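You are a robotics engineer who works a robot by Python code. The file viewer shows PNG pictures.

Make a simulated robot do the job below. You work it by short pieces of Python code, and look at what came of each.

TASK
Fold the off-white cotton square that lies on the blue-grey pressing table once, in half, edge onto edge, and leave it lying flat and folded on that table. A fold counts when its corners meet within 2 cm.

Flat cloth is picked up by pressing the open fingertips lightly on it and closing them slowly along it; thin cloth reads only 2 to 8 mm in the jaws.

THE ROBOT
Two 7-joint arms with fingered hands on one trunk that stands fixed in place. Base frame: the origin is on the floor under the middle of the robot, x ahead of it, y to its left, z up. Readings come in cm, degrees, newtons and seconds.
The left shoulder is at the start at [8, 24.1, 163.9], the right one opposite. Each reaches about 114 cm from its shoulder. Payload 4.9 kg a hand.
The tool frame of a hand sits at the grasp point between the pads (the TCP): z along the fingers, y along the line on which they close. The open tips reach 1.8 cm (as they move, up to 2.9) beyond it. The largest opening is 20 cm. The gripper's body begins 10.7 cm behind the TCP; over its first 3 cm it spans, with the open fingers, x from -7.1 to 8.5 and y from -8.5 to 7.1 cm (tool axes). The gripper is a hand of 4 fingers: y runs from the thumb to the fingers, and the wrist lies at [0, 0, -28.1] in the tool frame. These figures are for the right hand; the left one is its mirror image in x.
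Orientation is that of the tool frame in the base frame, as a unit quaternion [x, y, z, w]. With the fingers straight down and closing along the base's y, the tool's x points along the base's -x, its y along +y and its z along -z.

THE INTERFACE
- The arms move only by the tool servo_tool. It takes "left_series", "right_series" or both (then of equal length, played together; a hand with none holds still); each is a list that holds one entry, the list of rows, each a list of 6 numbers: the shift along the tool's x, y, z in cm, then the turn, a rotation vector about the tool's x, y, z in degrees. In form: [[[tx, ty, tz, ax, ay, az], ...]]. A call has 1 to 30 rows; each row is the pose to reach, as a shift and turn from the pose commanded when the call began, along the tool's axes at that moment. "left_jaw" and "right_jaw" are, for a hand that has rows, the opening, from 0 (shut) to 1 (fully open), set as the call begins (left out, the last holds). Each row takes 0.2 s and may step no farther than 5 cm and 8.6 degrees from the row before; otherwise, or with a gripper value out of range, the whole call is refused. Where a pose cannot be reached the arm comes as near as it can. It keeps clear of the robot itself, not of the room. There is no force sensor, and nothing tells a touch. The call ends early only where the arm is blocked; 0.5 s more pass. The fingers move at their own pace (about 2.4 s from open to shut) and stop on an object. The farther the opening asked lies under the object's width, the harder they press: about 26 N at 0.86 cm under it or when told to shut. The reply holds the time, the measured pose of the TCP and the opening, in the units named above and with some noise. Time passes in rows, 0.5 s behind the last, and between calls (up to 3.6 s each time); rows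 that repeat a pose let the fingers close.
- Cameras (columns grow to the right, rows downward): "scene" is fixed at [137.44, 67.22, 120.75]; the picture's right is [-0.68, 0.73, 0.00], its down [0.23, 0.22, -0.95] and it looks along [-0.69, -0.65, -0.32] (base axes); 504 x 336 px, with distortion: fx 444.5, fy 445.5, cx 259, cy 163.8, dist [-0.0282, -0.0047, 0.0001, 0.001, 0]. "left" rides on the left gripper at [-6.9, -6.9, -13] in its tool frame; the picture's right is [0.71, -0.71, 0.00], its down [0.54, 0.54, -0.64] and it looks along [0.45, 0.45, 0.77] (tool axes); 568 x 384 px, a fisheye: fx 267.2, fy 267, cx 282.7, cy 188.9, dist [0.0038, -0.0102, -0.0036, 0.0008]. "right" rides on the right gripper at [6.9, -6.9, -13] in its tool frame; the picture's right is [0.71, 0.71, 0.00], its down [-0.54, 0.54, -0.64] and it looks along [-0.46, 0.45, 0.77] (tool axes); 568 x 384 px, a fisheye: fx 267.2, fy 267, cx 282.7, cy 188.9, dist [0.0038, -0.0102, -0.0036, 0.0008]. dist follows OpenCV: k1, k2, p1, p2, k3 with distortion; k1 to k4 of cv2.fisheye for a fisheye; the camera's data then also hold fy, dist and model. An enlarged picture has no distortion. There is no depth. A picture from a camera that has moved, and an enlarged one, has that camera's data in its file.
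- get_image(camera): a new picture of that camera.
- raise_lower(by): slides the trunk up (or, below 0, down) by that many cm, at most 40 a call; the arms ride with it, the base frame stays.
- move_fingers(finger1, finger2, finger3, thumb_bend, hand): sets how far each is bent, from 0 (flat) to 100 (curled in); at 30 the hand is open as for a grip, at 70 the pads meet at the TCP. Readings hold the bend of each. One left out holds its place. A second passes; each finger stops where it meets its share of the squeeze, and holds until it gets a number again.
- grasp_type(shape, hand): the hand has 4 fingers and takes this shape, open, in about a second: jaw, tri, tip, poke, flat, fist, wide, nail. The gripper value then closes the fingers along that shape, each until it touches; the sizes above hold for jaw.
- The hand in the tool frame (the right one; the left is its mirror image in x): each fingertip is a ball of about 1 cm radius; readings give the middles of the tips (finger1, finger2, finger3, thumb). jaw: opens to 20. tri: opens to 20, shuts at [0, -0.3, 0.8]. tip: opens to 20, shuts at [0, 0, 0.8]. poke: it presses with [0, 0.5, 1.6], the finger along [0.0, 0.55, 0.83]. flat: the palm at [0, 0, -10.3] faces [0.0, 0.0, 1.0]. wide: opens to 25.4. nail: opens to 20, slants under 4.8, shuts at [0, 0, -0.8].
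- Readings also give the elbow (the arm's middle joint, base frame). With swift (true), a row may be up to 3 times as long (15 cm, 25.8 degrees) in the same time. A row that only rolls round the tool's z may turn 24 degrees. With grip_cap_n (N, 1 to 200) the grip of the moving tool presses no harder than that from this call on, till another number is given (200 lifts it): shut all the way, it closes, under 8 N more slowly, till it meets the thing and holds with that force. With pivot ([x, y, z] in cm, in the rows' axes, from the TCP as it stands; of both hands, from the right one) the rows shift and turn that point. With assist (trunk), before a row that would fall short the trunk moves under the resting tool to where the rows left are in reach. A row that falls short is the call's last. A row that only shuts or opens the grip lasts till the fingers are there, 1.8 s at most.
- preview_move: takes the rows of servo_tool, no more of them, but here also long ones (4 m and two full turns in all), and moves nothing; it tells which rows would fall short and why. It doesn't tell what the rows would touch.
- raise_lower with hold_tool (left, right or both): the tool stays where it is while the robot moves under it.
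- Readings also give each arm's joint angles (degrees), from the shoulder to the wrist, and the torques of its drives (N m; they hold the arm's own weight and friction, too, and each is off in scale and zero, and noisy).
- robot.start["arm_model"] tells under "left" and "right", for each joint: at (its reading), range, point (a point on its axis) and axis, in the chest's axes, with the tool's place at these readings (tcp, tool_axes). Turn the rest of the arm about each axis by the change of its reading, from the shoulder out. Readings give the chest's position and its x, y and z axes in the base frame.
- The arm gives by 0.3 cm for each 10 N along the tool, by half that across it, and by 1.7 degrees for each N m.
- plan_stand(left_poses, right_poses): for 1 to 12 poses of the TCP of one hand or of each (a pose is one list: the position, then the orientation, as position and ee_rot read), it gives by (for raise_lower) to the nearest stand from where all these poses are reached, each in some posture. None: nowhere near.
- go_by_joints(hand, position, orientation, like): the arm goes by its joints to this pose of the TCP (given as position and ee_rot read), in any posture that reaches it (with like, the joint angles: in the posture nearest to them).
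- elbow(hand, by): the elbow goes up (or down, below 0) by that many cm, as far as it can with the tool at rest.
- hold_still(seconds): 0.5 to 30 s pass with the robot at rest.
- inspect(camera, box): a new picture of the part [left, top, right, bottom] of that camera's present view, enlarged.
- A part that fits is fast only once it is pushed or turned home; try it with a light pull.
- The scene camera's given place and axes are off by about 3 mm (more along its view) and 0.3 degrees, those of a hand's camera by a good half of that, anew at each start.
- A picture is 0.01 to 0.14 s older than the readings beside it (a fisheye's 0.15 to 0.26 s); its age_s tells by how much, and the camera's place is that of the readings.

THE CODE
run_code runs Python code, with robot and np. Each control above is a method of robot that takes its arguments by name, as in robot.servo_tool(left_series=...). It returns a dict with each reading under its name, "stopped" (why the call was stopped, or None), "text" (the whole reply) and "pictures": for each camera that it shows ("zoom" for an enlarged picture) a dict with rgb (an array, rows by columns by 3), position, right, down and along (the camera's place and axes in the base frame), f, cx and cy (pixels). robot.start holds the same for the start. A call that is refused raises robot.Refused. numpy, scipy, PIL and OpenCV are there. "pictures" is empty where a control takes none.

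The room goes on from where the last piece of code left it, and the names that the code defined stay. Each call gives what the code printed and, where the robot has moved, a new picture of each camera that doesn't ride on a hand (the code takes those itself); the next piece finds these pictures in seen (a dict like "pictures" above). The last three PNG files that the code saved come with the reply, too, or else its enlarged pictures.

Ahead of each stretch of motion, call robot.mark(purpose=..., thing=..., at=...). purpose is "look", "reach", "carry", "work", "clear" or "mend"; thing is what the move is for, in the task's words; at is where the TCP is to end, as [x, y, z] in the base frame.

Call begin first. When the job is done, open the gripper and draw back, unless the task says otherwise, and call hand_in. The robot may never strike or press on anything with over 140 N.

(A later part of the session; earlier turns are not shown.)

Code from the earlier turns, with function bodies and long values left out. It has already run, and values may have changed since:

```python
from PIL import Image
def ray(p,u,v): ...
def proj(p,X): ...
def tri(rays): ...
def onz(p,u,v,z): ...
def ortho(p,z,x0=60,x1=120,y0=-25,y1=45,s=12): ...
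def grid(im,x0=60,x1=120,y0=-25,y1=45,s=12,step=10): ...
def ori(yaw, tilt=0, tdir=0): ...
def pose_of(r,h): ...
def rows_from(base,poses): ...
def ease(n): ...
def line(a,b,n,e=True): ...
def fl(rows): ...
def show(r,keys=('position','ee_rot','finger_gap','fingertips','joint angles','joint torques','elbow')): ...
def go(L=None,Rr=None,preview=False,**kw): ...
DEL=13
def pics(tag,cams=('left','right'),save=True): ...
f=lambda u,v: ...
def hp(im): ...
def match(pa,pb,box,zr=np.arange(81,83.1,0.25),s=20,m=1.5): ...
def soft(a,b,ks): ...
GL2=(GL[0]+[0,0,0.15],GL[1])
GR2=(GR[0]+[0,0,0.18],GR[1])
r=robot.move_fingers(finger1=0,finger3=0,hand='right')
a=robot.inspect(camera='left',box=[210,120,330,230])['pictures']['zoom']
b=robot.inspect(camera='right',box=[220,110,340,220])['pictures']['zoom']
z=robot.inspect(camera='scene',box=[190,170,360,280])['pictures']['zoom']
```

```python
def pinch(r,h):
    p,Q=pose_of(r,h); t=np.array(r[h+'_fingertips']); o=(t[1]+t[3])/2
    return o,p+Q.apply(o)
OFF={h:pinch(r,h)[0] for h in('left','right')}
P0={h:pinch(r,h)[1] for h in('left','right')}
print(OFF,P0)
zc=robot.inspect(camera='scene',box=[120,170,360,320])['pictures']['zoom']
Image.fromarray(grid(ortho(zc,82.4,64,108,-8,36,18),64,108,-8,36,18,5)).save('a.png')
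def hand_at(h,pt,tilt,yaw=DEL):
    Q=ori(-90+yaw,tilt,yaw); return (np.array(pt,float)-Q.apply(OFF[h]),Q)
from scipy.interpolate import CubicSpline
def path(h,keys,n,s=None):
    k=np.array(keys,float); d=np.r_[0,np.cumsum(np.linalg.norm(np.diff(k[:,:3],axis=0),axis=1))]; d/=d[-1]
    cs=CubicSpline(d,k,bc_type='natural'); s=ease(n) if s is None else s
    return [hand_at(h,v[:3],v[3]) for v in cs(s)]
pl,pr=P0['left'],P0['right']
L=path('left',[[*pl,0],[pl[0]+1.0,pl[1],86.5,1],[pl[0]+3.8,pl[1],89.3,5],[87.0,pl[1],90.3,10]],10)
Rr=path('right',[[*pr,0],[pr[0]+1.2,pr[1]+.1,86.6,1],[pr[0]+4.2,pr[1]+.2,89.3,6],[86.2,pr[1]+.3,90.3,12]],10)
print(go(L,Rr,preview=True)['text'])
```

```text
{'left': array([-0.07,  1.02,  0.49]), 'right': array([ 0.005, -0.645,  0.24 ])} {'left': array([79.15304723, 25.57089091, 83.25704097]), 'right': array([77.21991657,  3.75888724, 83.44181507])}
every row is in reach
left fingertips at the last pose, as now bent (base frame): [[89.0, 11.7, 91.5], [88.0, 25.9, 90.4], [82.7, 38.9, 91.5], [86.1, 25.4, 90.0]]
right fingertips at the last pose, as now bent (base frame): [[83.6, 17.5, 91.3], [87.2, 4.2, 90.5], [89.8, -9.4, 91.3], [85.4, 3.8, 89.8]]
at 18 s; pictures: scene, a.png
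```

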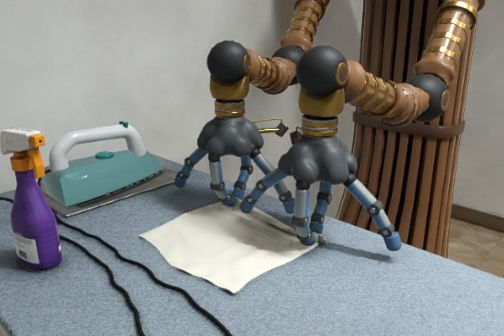

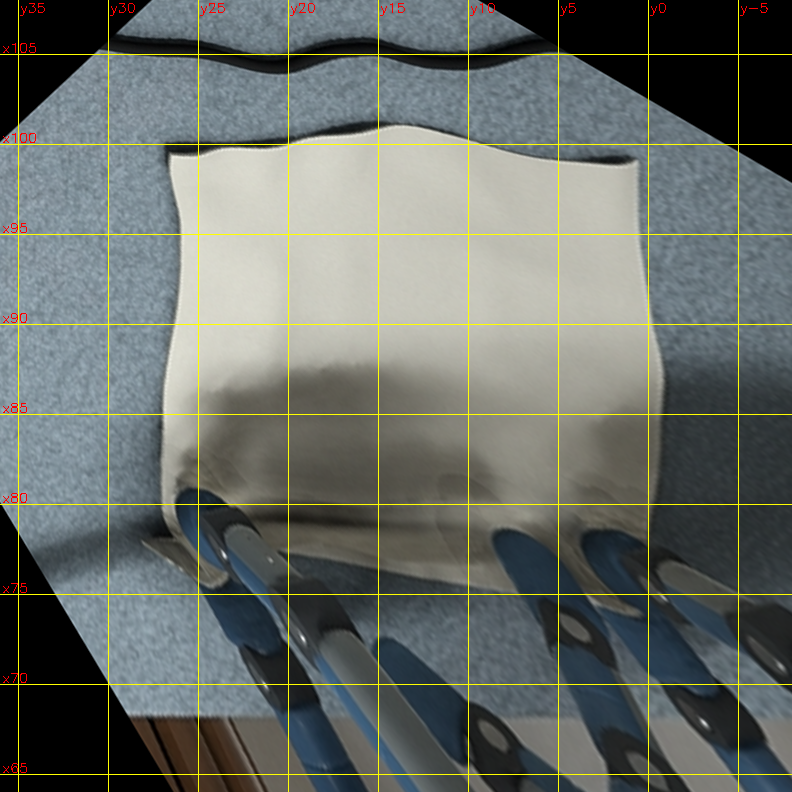

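```python
L=path('left',[[*pl,0],[pl[0]+1.0,pl[1]-.1,86.5,1],[pl[0]+3.8,pl[1]-.3,89.3,5],[87.0,pl[1]-.5,90.3,10]],11)
Rr=path('right',[[*pr,0],[pr[0]+1.2,pr[1],86.6,1],[pr[0]+4.2,pr[1]-.1,89.3,6],[86.2,pr[1]-.3,90.3,12]],11)
robot.mark(purpose='work',thing='fold the cotton square',at=[round(float(v),1) for v in L[-1][0]])
r=go(L,Rr); show(r,('position','finger_gap','bend','fingertips'))
H6=pics('h6')
z6=robot.inspect(camera='scene',box=[120,150,360,310])['pictures']['zoom']; Image.fromarray(z6['rgb']).resize((1008,664),Image.LANCZOS).save('z.png')
```

```text
t 20.7 stopped None chest [0.7, 0.18, 136.75]
left {'position': [85.85, 24.88, 90.52], 'finger_gap': 12.59, 'bend': [1.0, 67.0, 10.0, 70.0], 'fingertips': [[-13.99, -0.01, -0.94], [-0.03, 1.92, 0.48], [13.89, 0.04, -0.99], [0.0, 0.06, 0.5]]}
right {'position': [86.8, 3.44, 90.74], 'finger_gap': 12.68, 'bend': [0.0, 74.0, 0.0, 65.0], 'fingertips': [[13.93, -0.05, -1.02], [-0.03, 0.3, 0.12], [-14.04, -0.01, -1.0], [0.04, -1.59, 0.36]]}
at 21 s; pictures: scene, h6_left.png, h6_right.png, z.png
```

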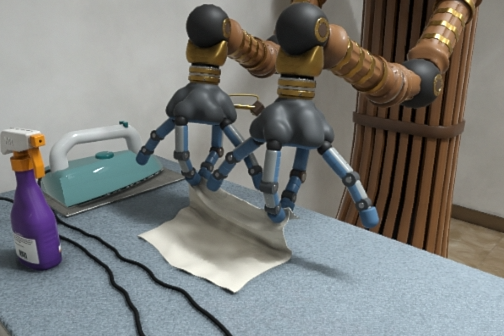

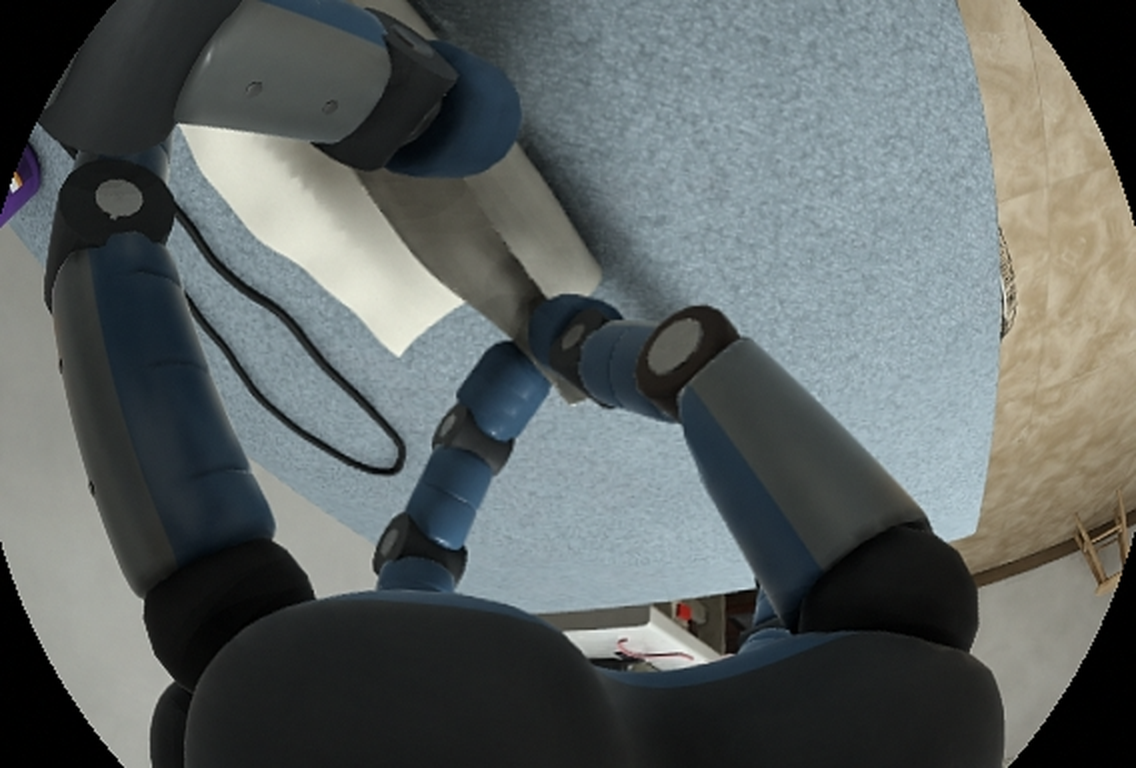

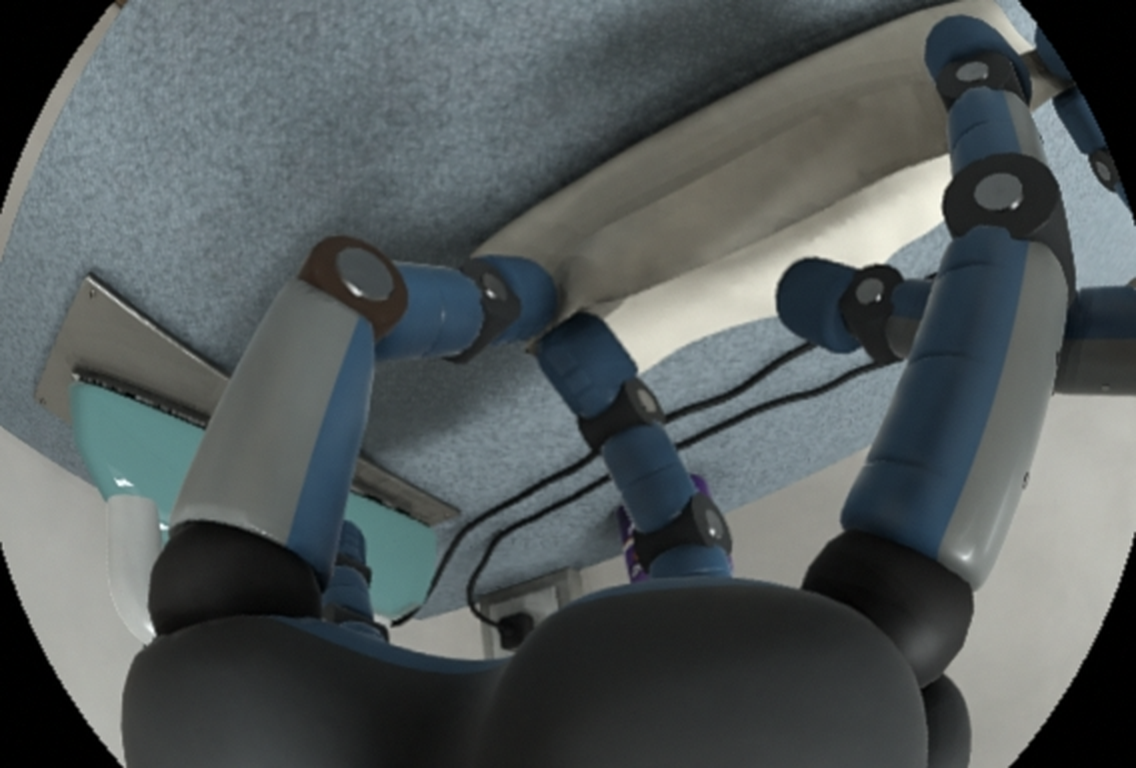

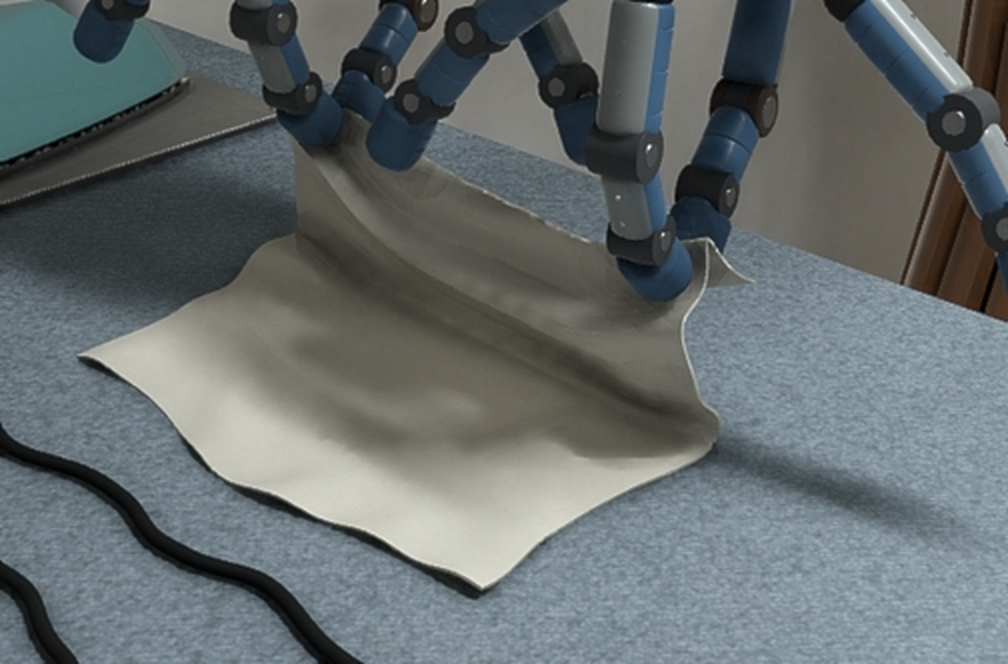

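```python
za=robot.inspect(camera='scene',box=[250,190,325,270])['pictures']['zoom']
zb=robot.inspect(camera='scene',box=[170,160,245,220])['pictures']['zoom']
a=robot.inspect(camera='left',box=[180,110,330,230])['pictures']['zoom']
b=robot.inspect(camera='right',box=[220,100,370,220])['pictures']['zoom']
print(za['rgb'].shape,zb['rgb'].shape,a['rgb'].shape)
Image.fromarray(np.hstack([za['rgb'],zb['rgb']])).resize((1512,498),Image.LANCZOS).save('z.png')
Image.fromarray(np.hstack([a['rgb'],b['rgb']])).save('a.png')
print('farL',tri([ray(z6,*f(484,588)),ray(H6['left'],*f(400,356))]))
for z in (82.3,82.6): print('farR',onz(z6,*f(78,354),z))
print([pinch(r,h)[1] for h in('left','right')])
```

```text
(332, 504, 3) (332, 504, 3) (568, 568, 3)
farL (array([99.52430318, 26.92634565, 82.75420202]), [np.float64(0.013350003529357325), np.float64(0.013350003529357597)])
farR [99.16470096  0.42197852 82.3       ]
farR [99.46333789  0.94315945 82.6       ]
[array([86.88603954, 25.10341874, 90.20834132]), array([86.23225209,  3.31480841, 90.37170749])]
at 21 s; pictures: z.png, a.png
```

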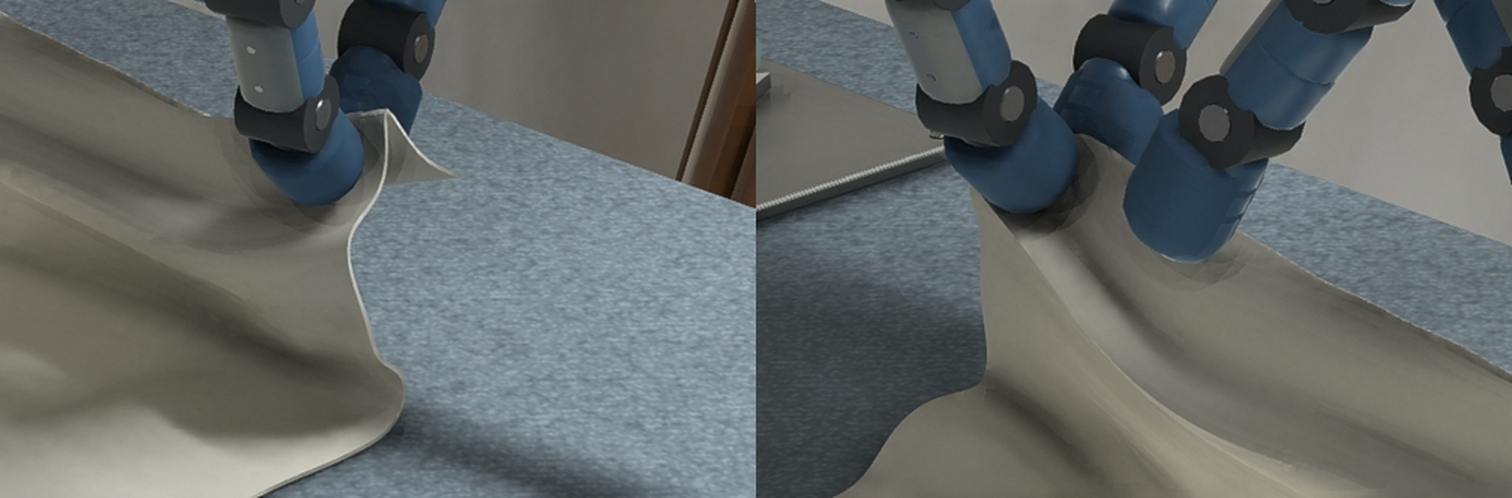

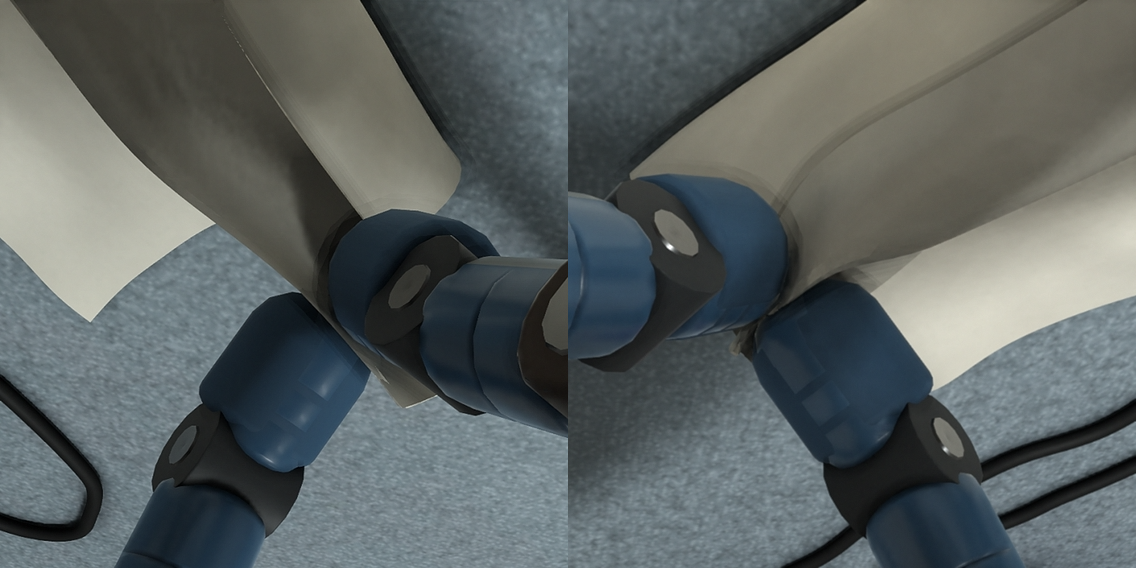

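```python
b=robot.inspect(camera='right',box=[230,10,480,200])['pictures']['zoom']
Image.fromarray(b['rgb']).resize((1136,1136),Image.LANCZOS).save('a.png')
zm=robot.inspect(camera='scene',box=[195,170,279,226])['pictures']['zoom']
Image.fromarray(zm['rgb']).resize((1008,664),Image.LANCZOS).save('z.png')
def ony(p,u,v,y):
    o,d=ray(p,u,v); return o+d*(y-o[1])/d[1]
g=lambda u,v:((u+.5)/1.5-.5,(v+.5)/1.5-.5)
for y in (26.6,27,27.4):
    print(y,[ony(za,*g(*q),y).round(1).tolist() for q in [(458,176),(388,113),(382,190),(350,250),(378,355),(402,390),(392,428)]])
print(tri([ray(za,*g(388,113)),ray(a,404,408)]))
```

```text
26.6 [[84.1, 26.6, 89.1], [87.1, 26.6, 91.9], [87.2, 26.6, 89.8], [88.5, 26.6, 88.5], [87.2, 26.6, 85.0], [86.2, 26.6, 83.6], [86.6, 26.6, 82.6]]
27 [[84.6, 27.0, 89.4], [87.6, 27.0, 92.2], [87.7, 27.0, 90.1], [89.0, 27.0, 88.9], [87.7, 27.0, 85.4], [86.7, 27.0, 83.9], [87.1, 27.0, 83.0]]
27.4 [[85.1, 27.4, 89.7], [88.1, 27.4, 92.5], [88.2, 27.4, 90.4], [89.4, 27.4, 89.2], [88.2, 27.4, 85.7], [87.2, 27.4, 84.3], [87.6, 27.4, 83.3]]
(array([86.45356085, 26.09434489, 91.53853682]), [np.float64(0.008840034785190687), np.float64(0.008840034785193593)])
at 21 s; pictures: a.png, z.png
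```

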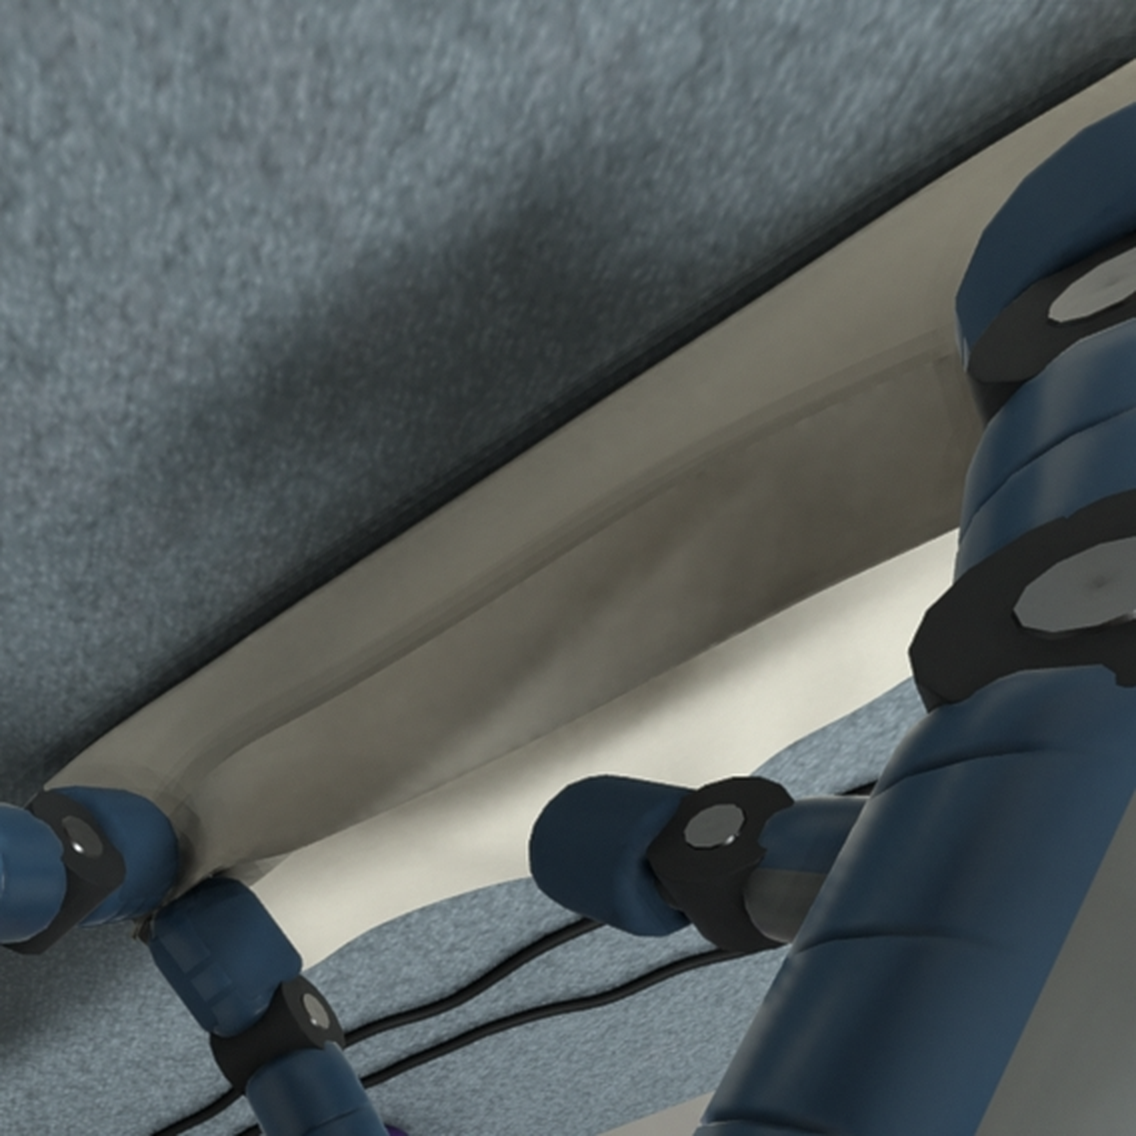

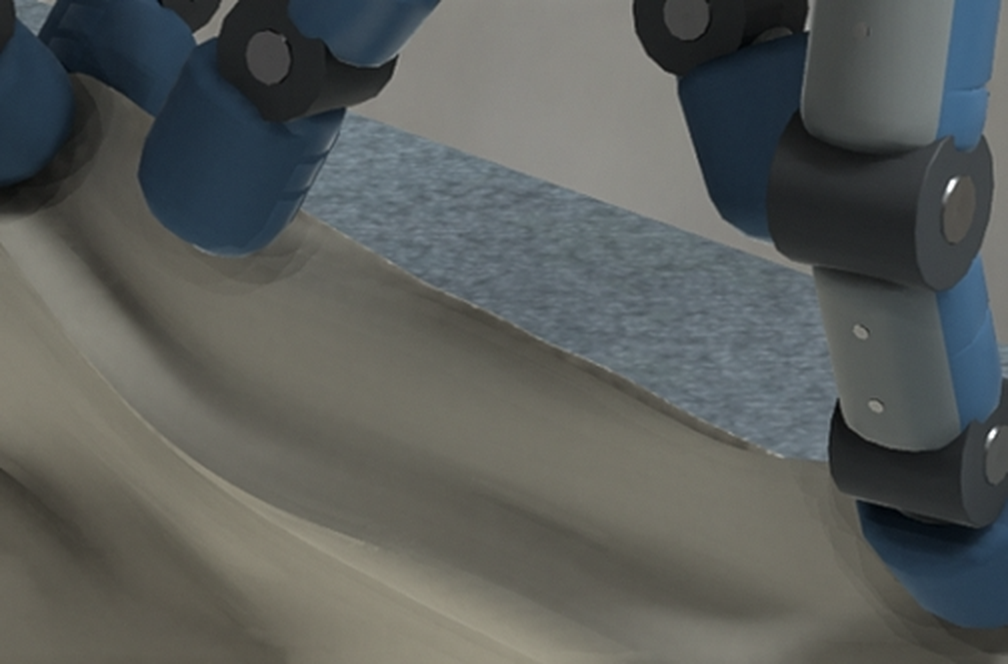

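```python
L=path('left',[[87.0,pl[1]-.5,90.3,10],[90.3,24.95,89.2,11],[92.8,24.85,87.1,12],[93.9,24.8,84.9,12]],10)
Rr=path('right',[[86.2,pr[1]-.3,90.3,12],[89.9,3.2,89.2,16],[92.6,3.0,87.1,20],[93.7,2.9,85.0,22]],10)
t=go(L,Rr,preview=True)['text']; print(t)
if t.startswith('every row'):
    robot.mark(purpose='work',thing='fold the cotton square',at=[round(float(v),1) for v in L[-1][0]])
    r=go(L,Rr); show(r,('position','bend','fingertips','joint angles','joint torques'))
    print([pinch(r,h)[1] for h in('left','right')])
    H7=pics('h7')
    z7=robot.inspect(camera='scene',box=[120,180,320,312])['pictures']['zoom']; Image.fromarray(z7['rgb']).resize((1008,664),Image.LANCZOS).save('z.png')
```

```text
every row is in reach
left fingertips at the last pose, as now bent (base frame): [[95.9, 10.9, 86.1], [94.8, 25.1, 85.0], [89.6, 38.1, 86.1], [93.1, 24.7, 84.6]]
right fingertips at the last pose, as now bent (base frame): [[90.8, 16.5, 86.3], [94.6, 3.0, 85.3], [97.1, -10.8, 86.3], [93.0, 2.6, 84.4]]
t 23.6 stopped None chest [0.73, 0.18, 136.75]
left {'position': [92.94, 24.83, 85.22], 'bend': [1.0, 67.0, 10.0, 70.0], 'fingertips': [[-13.99, -0.01, -0.94], [-0.03, 1.92, 0.48], [13.89, 0.04, -0.99], [0.0, 0.06, 0.5]], 'joint angles': [1.3, 50.2, -4.6, 48.2, 0.4, -86.2, 15.1], 'joint torques': [1.47, 39.89, 0.52, 12.98, -0.54, 0.53, 0.0]}
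right {'position': [94.49, 2.87, 85.44], 'bend': [0.0, 74.0, 0.0, 65.0], 'fingertips': [[13.93, -0.05, -1.02], [0.0, 0.36, 0.21], [-14.04, -0.01, -1.0], [0.04, -1.59, 0.36]], 'joint angles': [-16.6, 52.4, -3.8, 42.4, 0.5, -72.5, 6.3], 'joint torques': [1.6, 40.7, 1.85, 12.53, -0.29, 0.69, -0.04]}
[array([93.98673464, 25.0573486 , 84.94965908]), array([94.03253396,  2.7841268 , 84.94684626])]
at 24 s; pictures: scene, h7_left.png, h7_right.png, z.png
```

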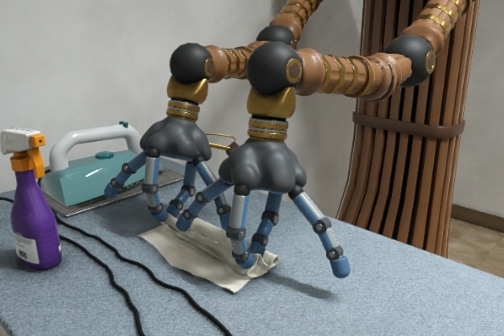

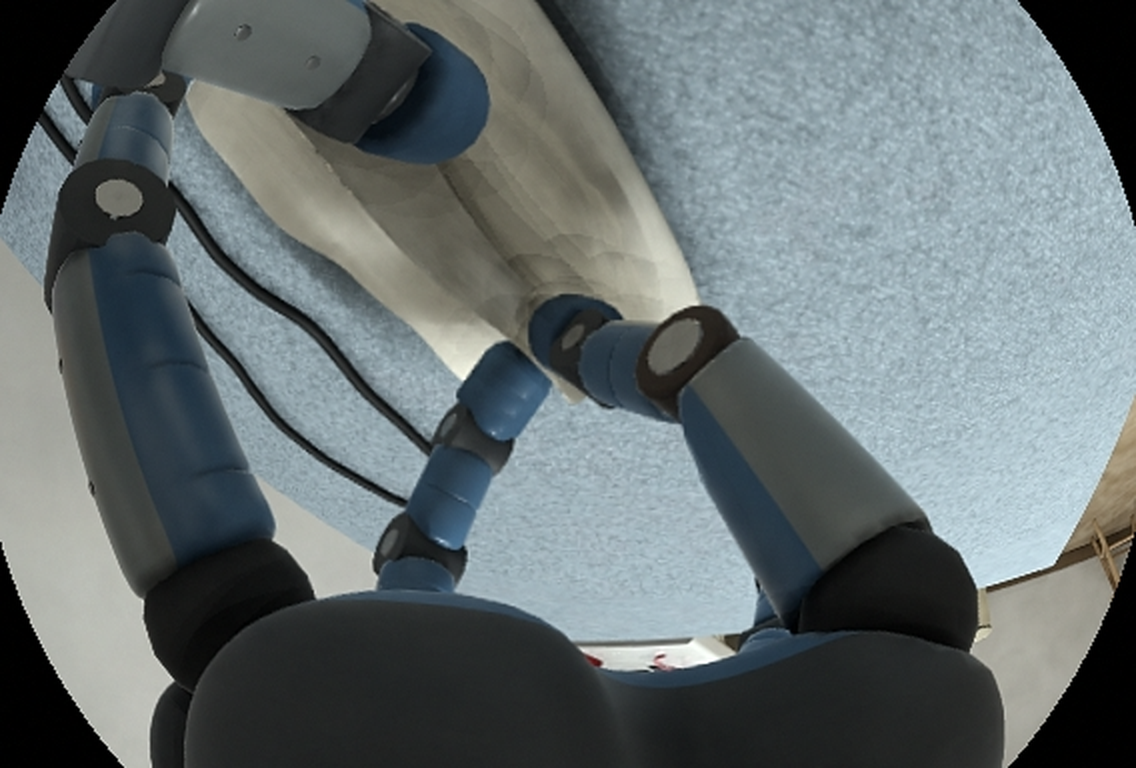

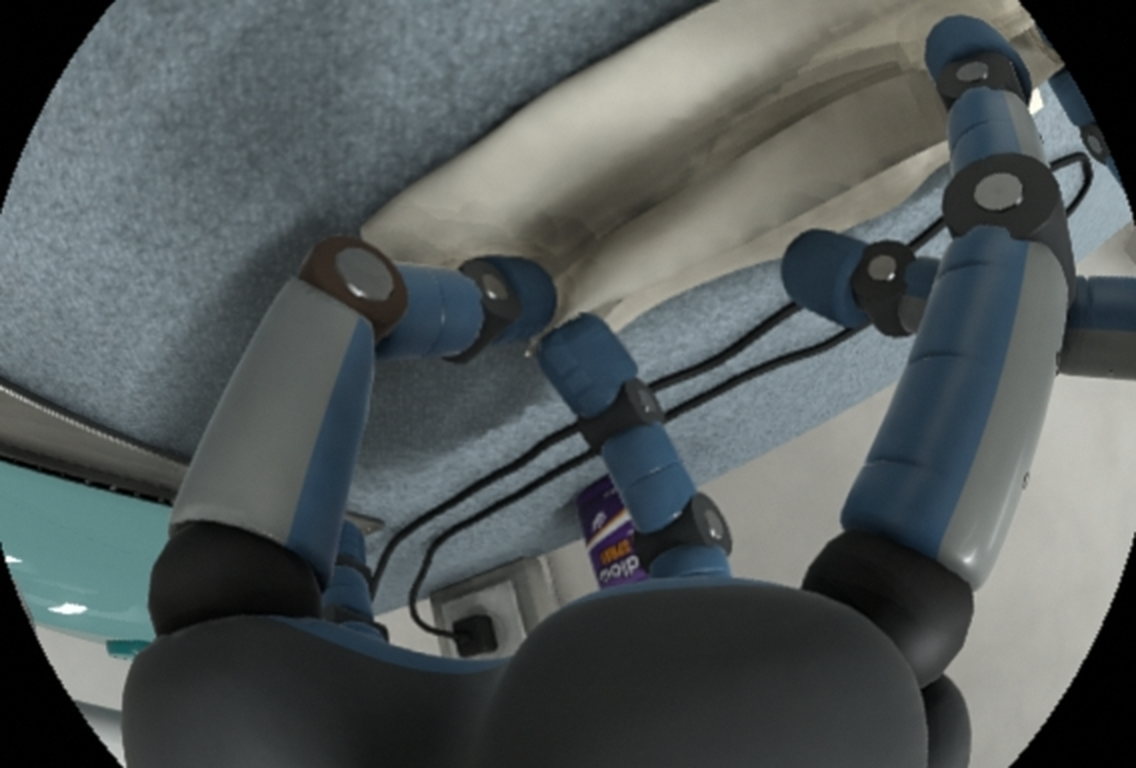

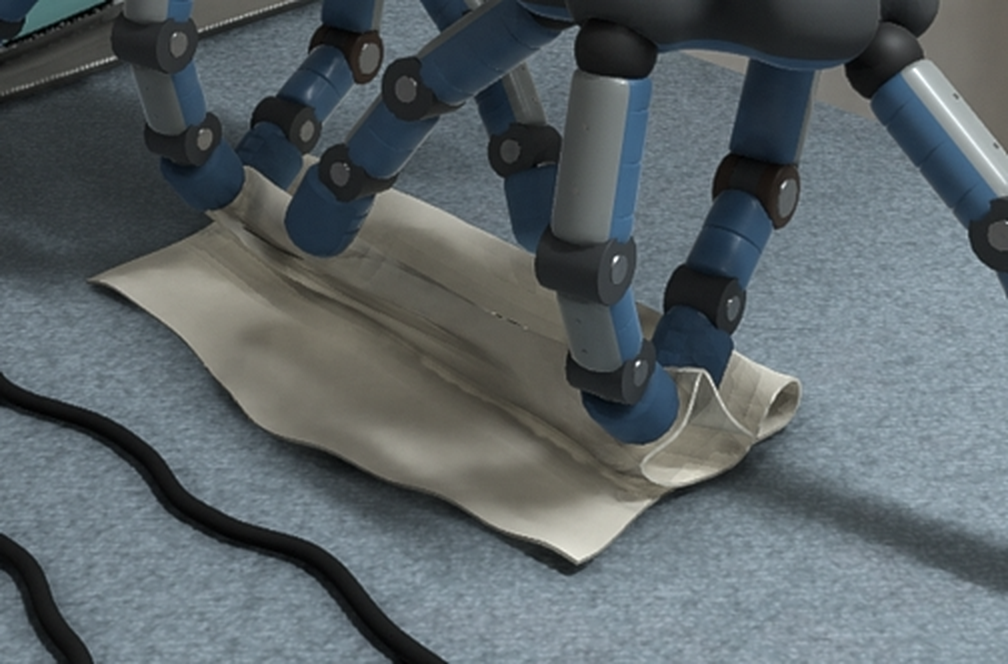

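```python
za=robot.inspect(camera='scene',box=[215,240,299,296])['pictures']['zoom']
zb=robot.inspect(camera='scene',box=[130,195,214,251])['pictures']['zoom']
Image.fromarray(za['rgb']).resize((1512,996),Image.LANCZOS).save('z.png')
Image.fromarray(zb['rgb']).resize((1008,664),Image.LANCZOS).save('z2.png')
A=grid(ortho(H7['left'],83,80,106,12,34,26),80,106,12,34,26,2);B=grid(ortho(H7['right'],83,80,106,-5,17,26),80,106,-5,17,26,2)
Image.fromarray(np.hstack([A,B])).save('a.png')
```

```text
at 24 s; pictures: z.png, z2.png, a.png
```

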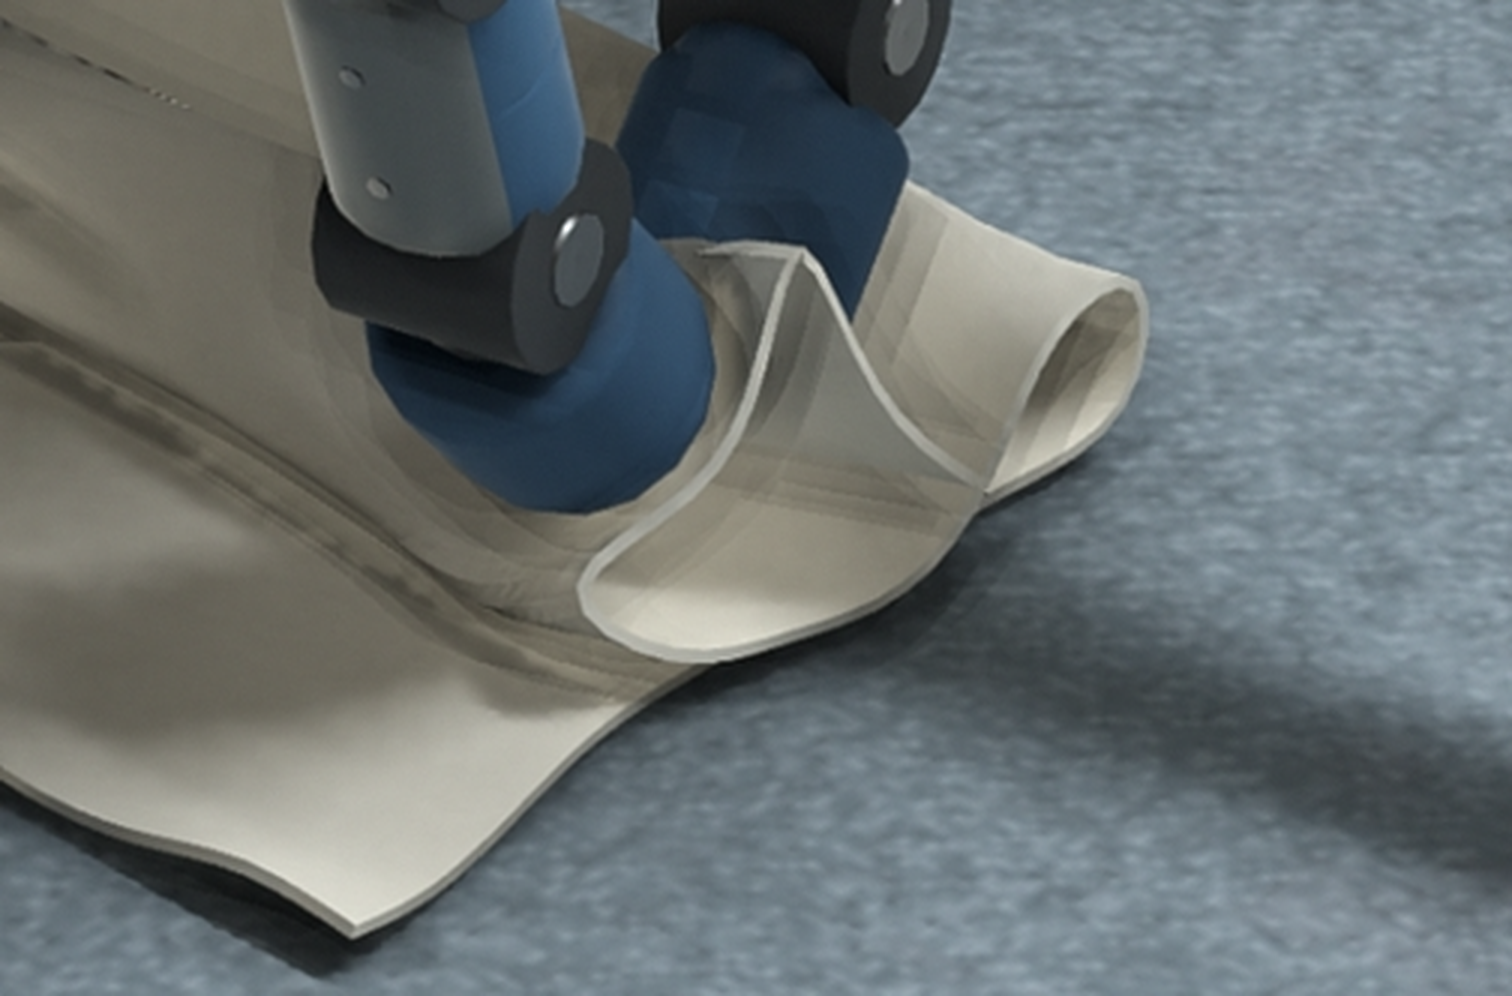

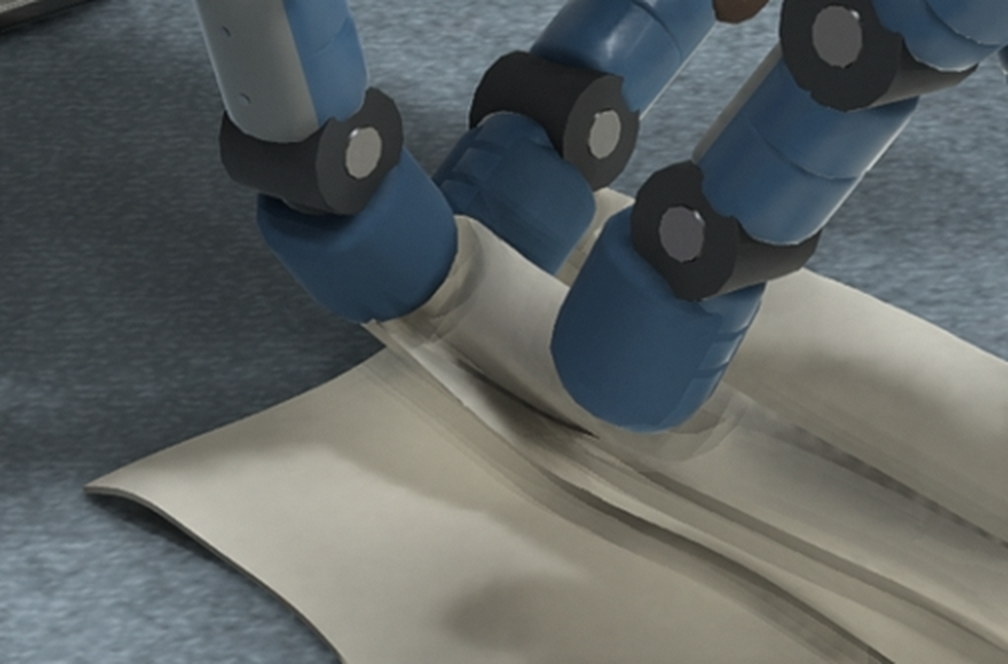

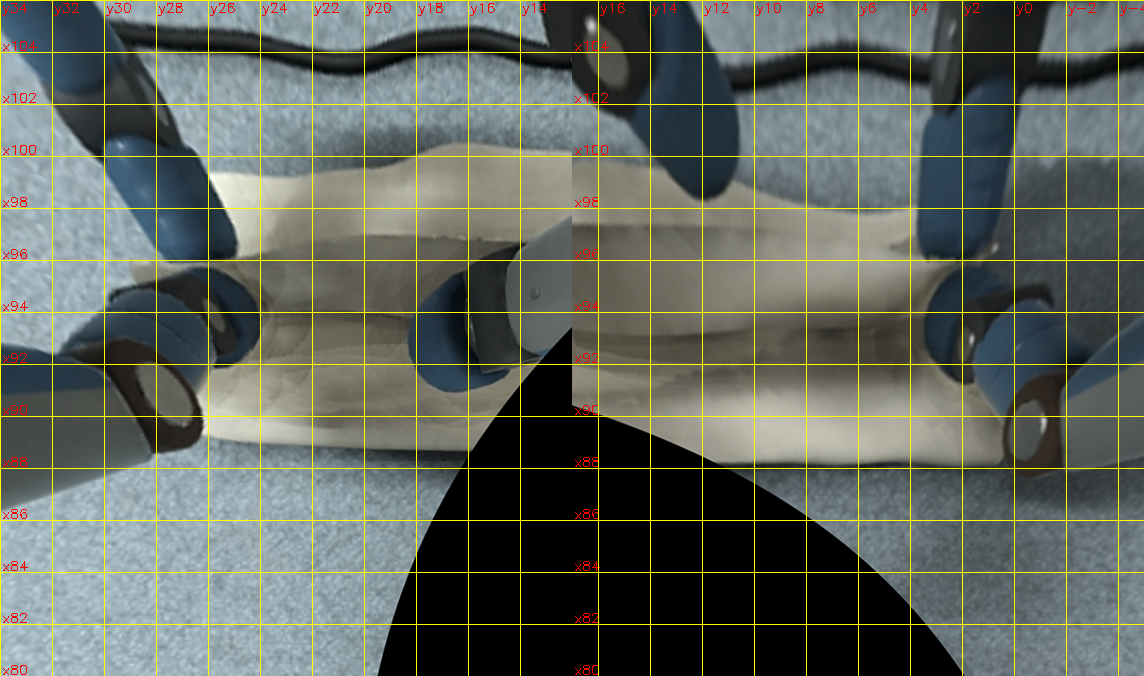

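```python
g3=lambda u,v:((u+.5)/3-.5,(v+.5)/3-.5)
up=[(985,487),(920,440),(860,360),(802,252),(770,340),(735,440),(690,495),(610,555),(586,595),(610,635),(690,657),(780,638),(870,605),(940,555),(985,495),(1010,430),(1040,355),(1085,300),(1120,283),(1141,300),(1143,335)]
lo=[(1143,335),(1135,380),(1100,435),(1040,475),(985,500),(850,590),(700,670),(600,735),(520,805),(440,885),(355,932)]
for y in (26.3,26.7,27.1):
    U=np.array([ony(za,*g3(*q),y) for q in up]); Lo=np.array([ony(za,*g3(*q),y) for q in lo])
    su=np.r_[0,np.cumsum(np.linalg.norm(np.diff(U,axis=0),axis=1))]; sl=np.r_[0,np.cumsum(np.linalg.norm(np.diff(Lo,axis=0),axis=1))]
    print(y,'upper',su[-1].round(1),'lower',sl[-1].round(1))
    if y==26.7:
        for q,s in zip(U,su): print(q.round(1),s.round(1))
        print(Lo.round(1))
print('farR',onz(zb,*f(85,488),82.6),onz(zb,*f(85,488),82.3))
print('right crest',onz(zb,*f(610,190),84),onz(zb,*f(610,190),84.5))
for z in (82.3,83,83.5): print(onz(H7['right'],*f(362,232),z),onz(H7['right'],*f(520,110),z),onz(H7['left'],*f(695,305),z),onz(H7['left'],*f(610,130),z))
```

```text
26.3 upper 16.9 lower 10.5
26.7 upper 16.8 lower 10.4
[91.7 26.7 83.3] 0.0
[92.5 26.7 84.1] 1.2
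[93.3 26.7 85.3] 2.6
[94.  26.7 86.6] 4.1
[94.4 26.7 86. ] 4.9
[94.9 26.7 85.2] 5.8
[95.4 26.7 84.9] 6.4
[96.4 26.7 84.8] 7.4
[96.7 26.7 84.5] 7.8
[96.4 26.7 84. ] 8.4
[95.4 26.7 83.3] 9.6
[94.3 26.7 83. ] 10.7
[93.2 26.7 82.8] 11.9
[92.3 26.7 82.9] 12.8
[91.7 26.7 83.2] 13.5
[91.3 26.7 83.7] 14.1
[90.9 26.7 84.3] 14.8
[90.3 26.7 84.6] 15.5
[89.9 26.7 84.6] 16.0
[89.6 26.7 84.3] 16.4
[89.5 26.7 83.9] 16.8
[[89.5 26.7 83.9]
 [89.6 26.7 83.5]
 [90.1 26.7 83.1]
 [90.9 26.7 83.1]
 [91.7 26.7 83.2]
 [93.4 26.7 83. ]
 [95.3 26.7 83.1]
 [96.5 26.7 83.1]
 [97.5 26.7 82.9]
 [98.4 26.7 82.5]
 [99.4 26.7 82.6]]
27.1 upper 16.6 lower 10.3
farR [99.62174505  1.11273643 82.6       ] [99.32435379  0.59288901 82.3       ]
right crest [89.10539555  0.66315765 84.        ] [89.76300922  1.56869292 84.5       ]
[88.67680982  0.20253621 82.3       ] [88.55246867  5.81154317 82.3       ] [89.65637473 26.77061513 82.3       ] [89.13842459 20.03230322 82.3       ]
[88.29358874  0.59028477 83.        ] [88.17622744  5.88443169 83.        ] [89.43955599 26.22058438 83.        ] [88.94750336 19.81918806 83.        ]
[88.0198594   0.86724804 83.5       ] [87.90748371  5.93649491 83.5       ] [89.28468546 25.82770526 83.5       ] [88.81113105 19.66696294 83.5       ]
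at 24 s; pictures: none, as the robot has not moved
```

```python
L=path('left',[[93.9,24.8,84.9,12],[92.3,24.8,87.0,8],[90.0,24.8,88.3,4],[89.0,24.8,87.6,1],[89.9,24.8,85.7,0]],12)
Rr=path('right',[[93.7,2.9,85.0,22],[92.5,2.9,87.0,19],[90.8,2.9,88.3,16],[90.2,2.9,87.6,14],[91.2,2.9,85.7,14]],12)
t=go(L,Rr,preview=True)['text']; print(t)
if t.startswith('every row'):
    robot.mark(purpose='work',thing='fold the cotton square',at=[round(float(v),1) for v in L[-1][0]])
    r=go(L,Rr); show(r,('position','bend','fingertips','joint angles','joint torques'))
    print([pinch(r,h)[1] for h in('left','right')])
    H8=pics('h8',save=False)
    z8=robot.inspect(camera='scene',box=[120,180,320,312])['pictures']['zoom']; Image.fromarray(z8['rgb']).resize((1008,664),Image.LANCZOS).save('z.png')
    za=robot.inspect(camera='scene',box=[222,235,312,295])['pictures']['zoom']; Image.fromarray(za['rgb']).resize((1512,996),Image.LANCZOS).save('z2.png')
    A=grid(ortho(H8['left'],83,80,106,12,34,26),80,106,12,34,26,2);B=grid(ortho(H8['right'],83,80,106,-5,17,26),80,106,-5,17,26,2)
    Image.fromarray(np.hstack([A,B])).save('a.png')
```

```text
every row is in reach
left fingertips at the last pose, as now bent (base frame): [[92.1, 11.0, 87.1], [90.8, 25.1, 85.6], [85.9, 38.2, 87.1], [89.1, 24.7, 85.6]]
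right fingertips at the last pose, as now bent (base frame): [[88.5, 16.5, 86.9], [92.2, 3.0, 85.8], [94.8, -10.8, 86.9], [90.4, 2.6, 85.2]]
t 26.5 stopped None chest [0.74, 0.19, 136.75]
left {'position': [89.17, 24.66, 86.08], 'bend': [1.0, 67.0, 10.0, 70.0], 'fingertips': [[-13.99, -0.01, -0.94], [-0.03, 1.92, 0.48], [13.89, 0.04, -0.99], [0.0, 0.06, 0.5]], 'joint angles': [1.4, 55.1, -3.2, 41.0, 2.5, -95.6, 13.6], 'joint torques': [1.06, 40.74, 0.0, 12.69, -0.34, 0.13, -0.04]}
right {'position': [91.91, 2.9, 85.94], 'bend': [0.0, 74.0, 0.0, 65.0], 'fingertips': [[13.93, -0.05, -1.02], [0.02, 0.3, 0.14], [-14.04, -0.01, -1.0], [0.04, -1.59, 0.36]], 'joint angles': [-17.2, 55.7, -3.5, 38.4, 1.1, -79.9, 6.3], 'joint torques': [1.3, 40.9, 1.35, 11.89, -0.17, 0.5, -0.06]}
[array([90.13953289, 24.86814562, 85.59306431]), array([91.35176865,  2.79805686, 85.54325026])]
at 27 s; pictures: scene, z.png, z2.png, a.png
```

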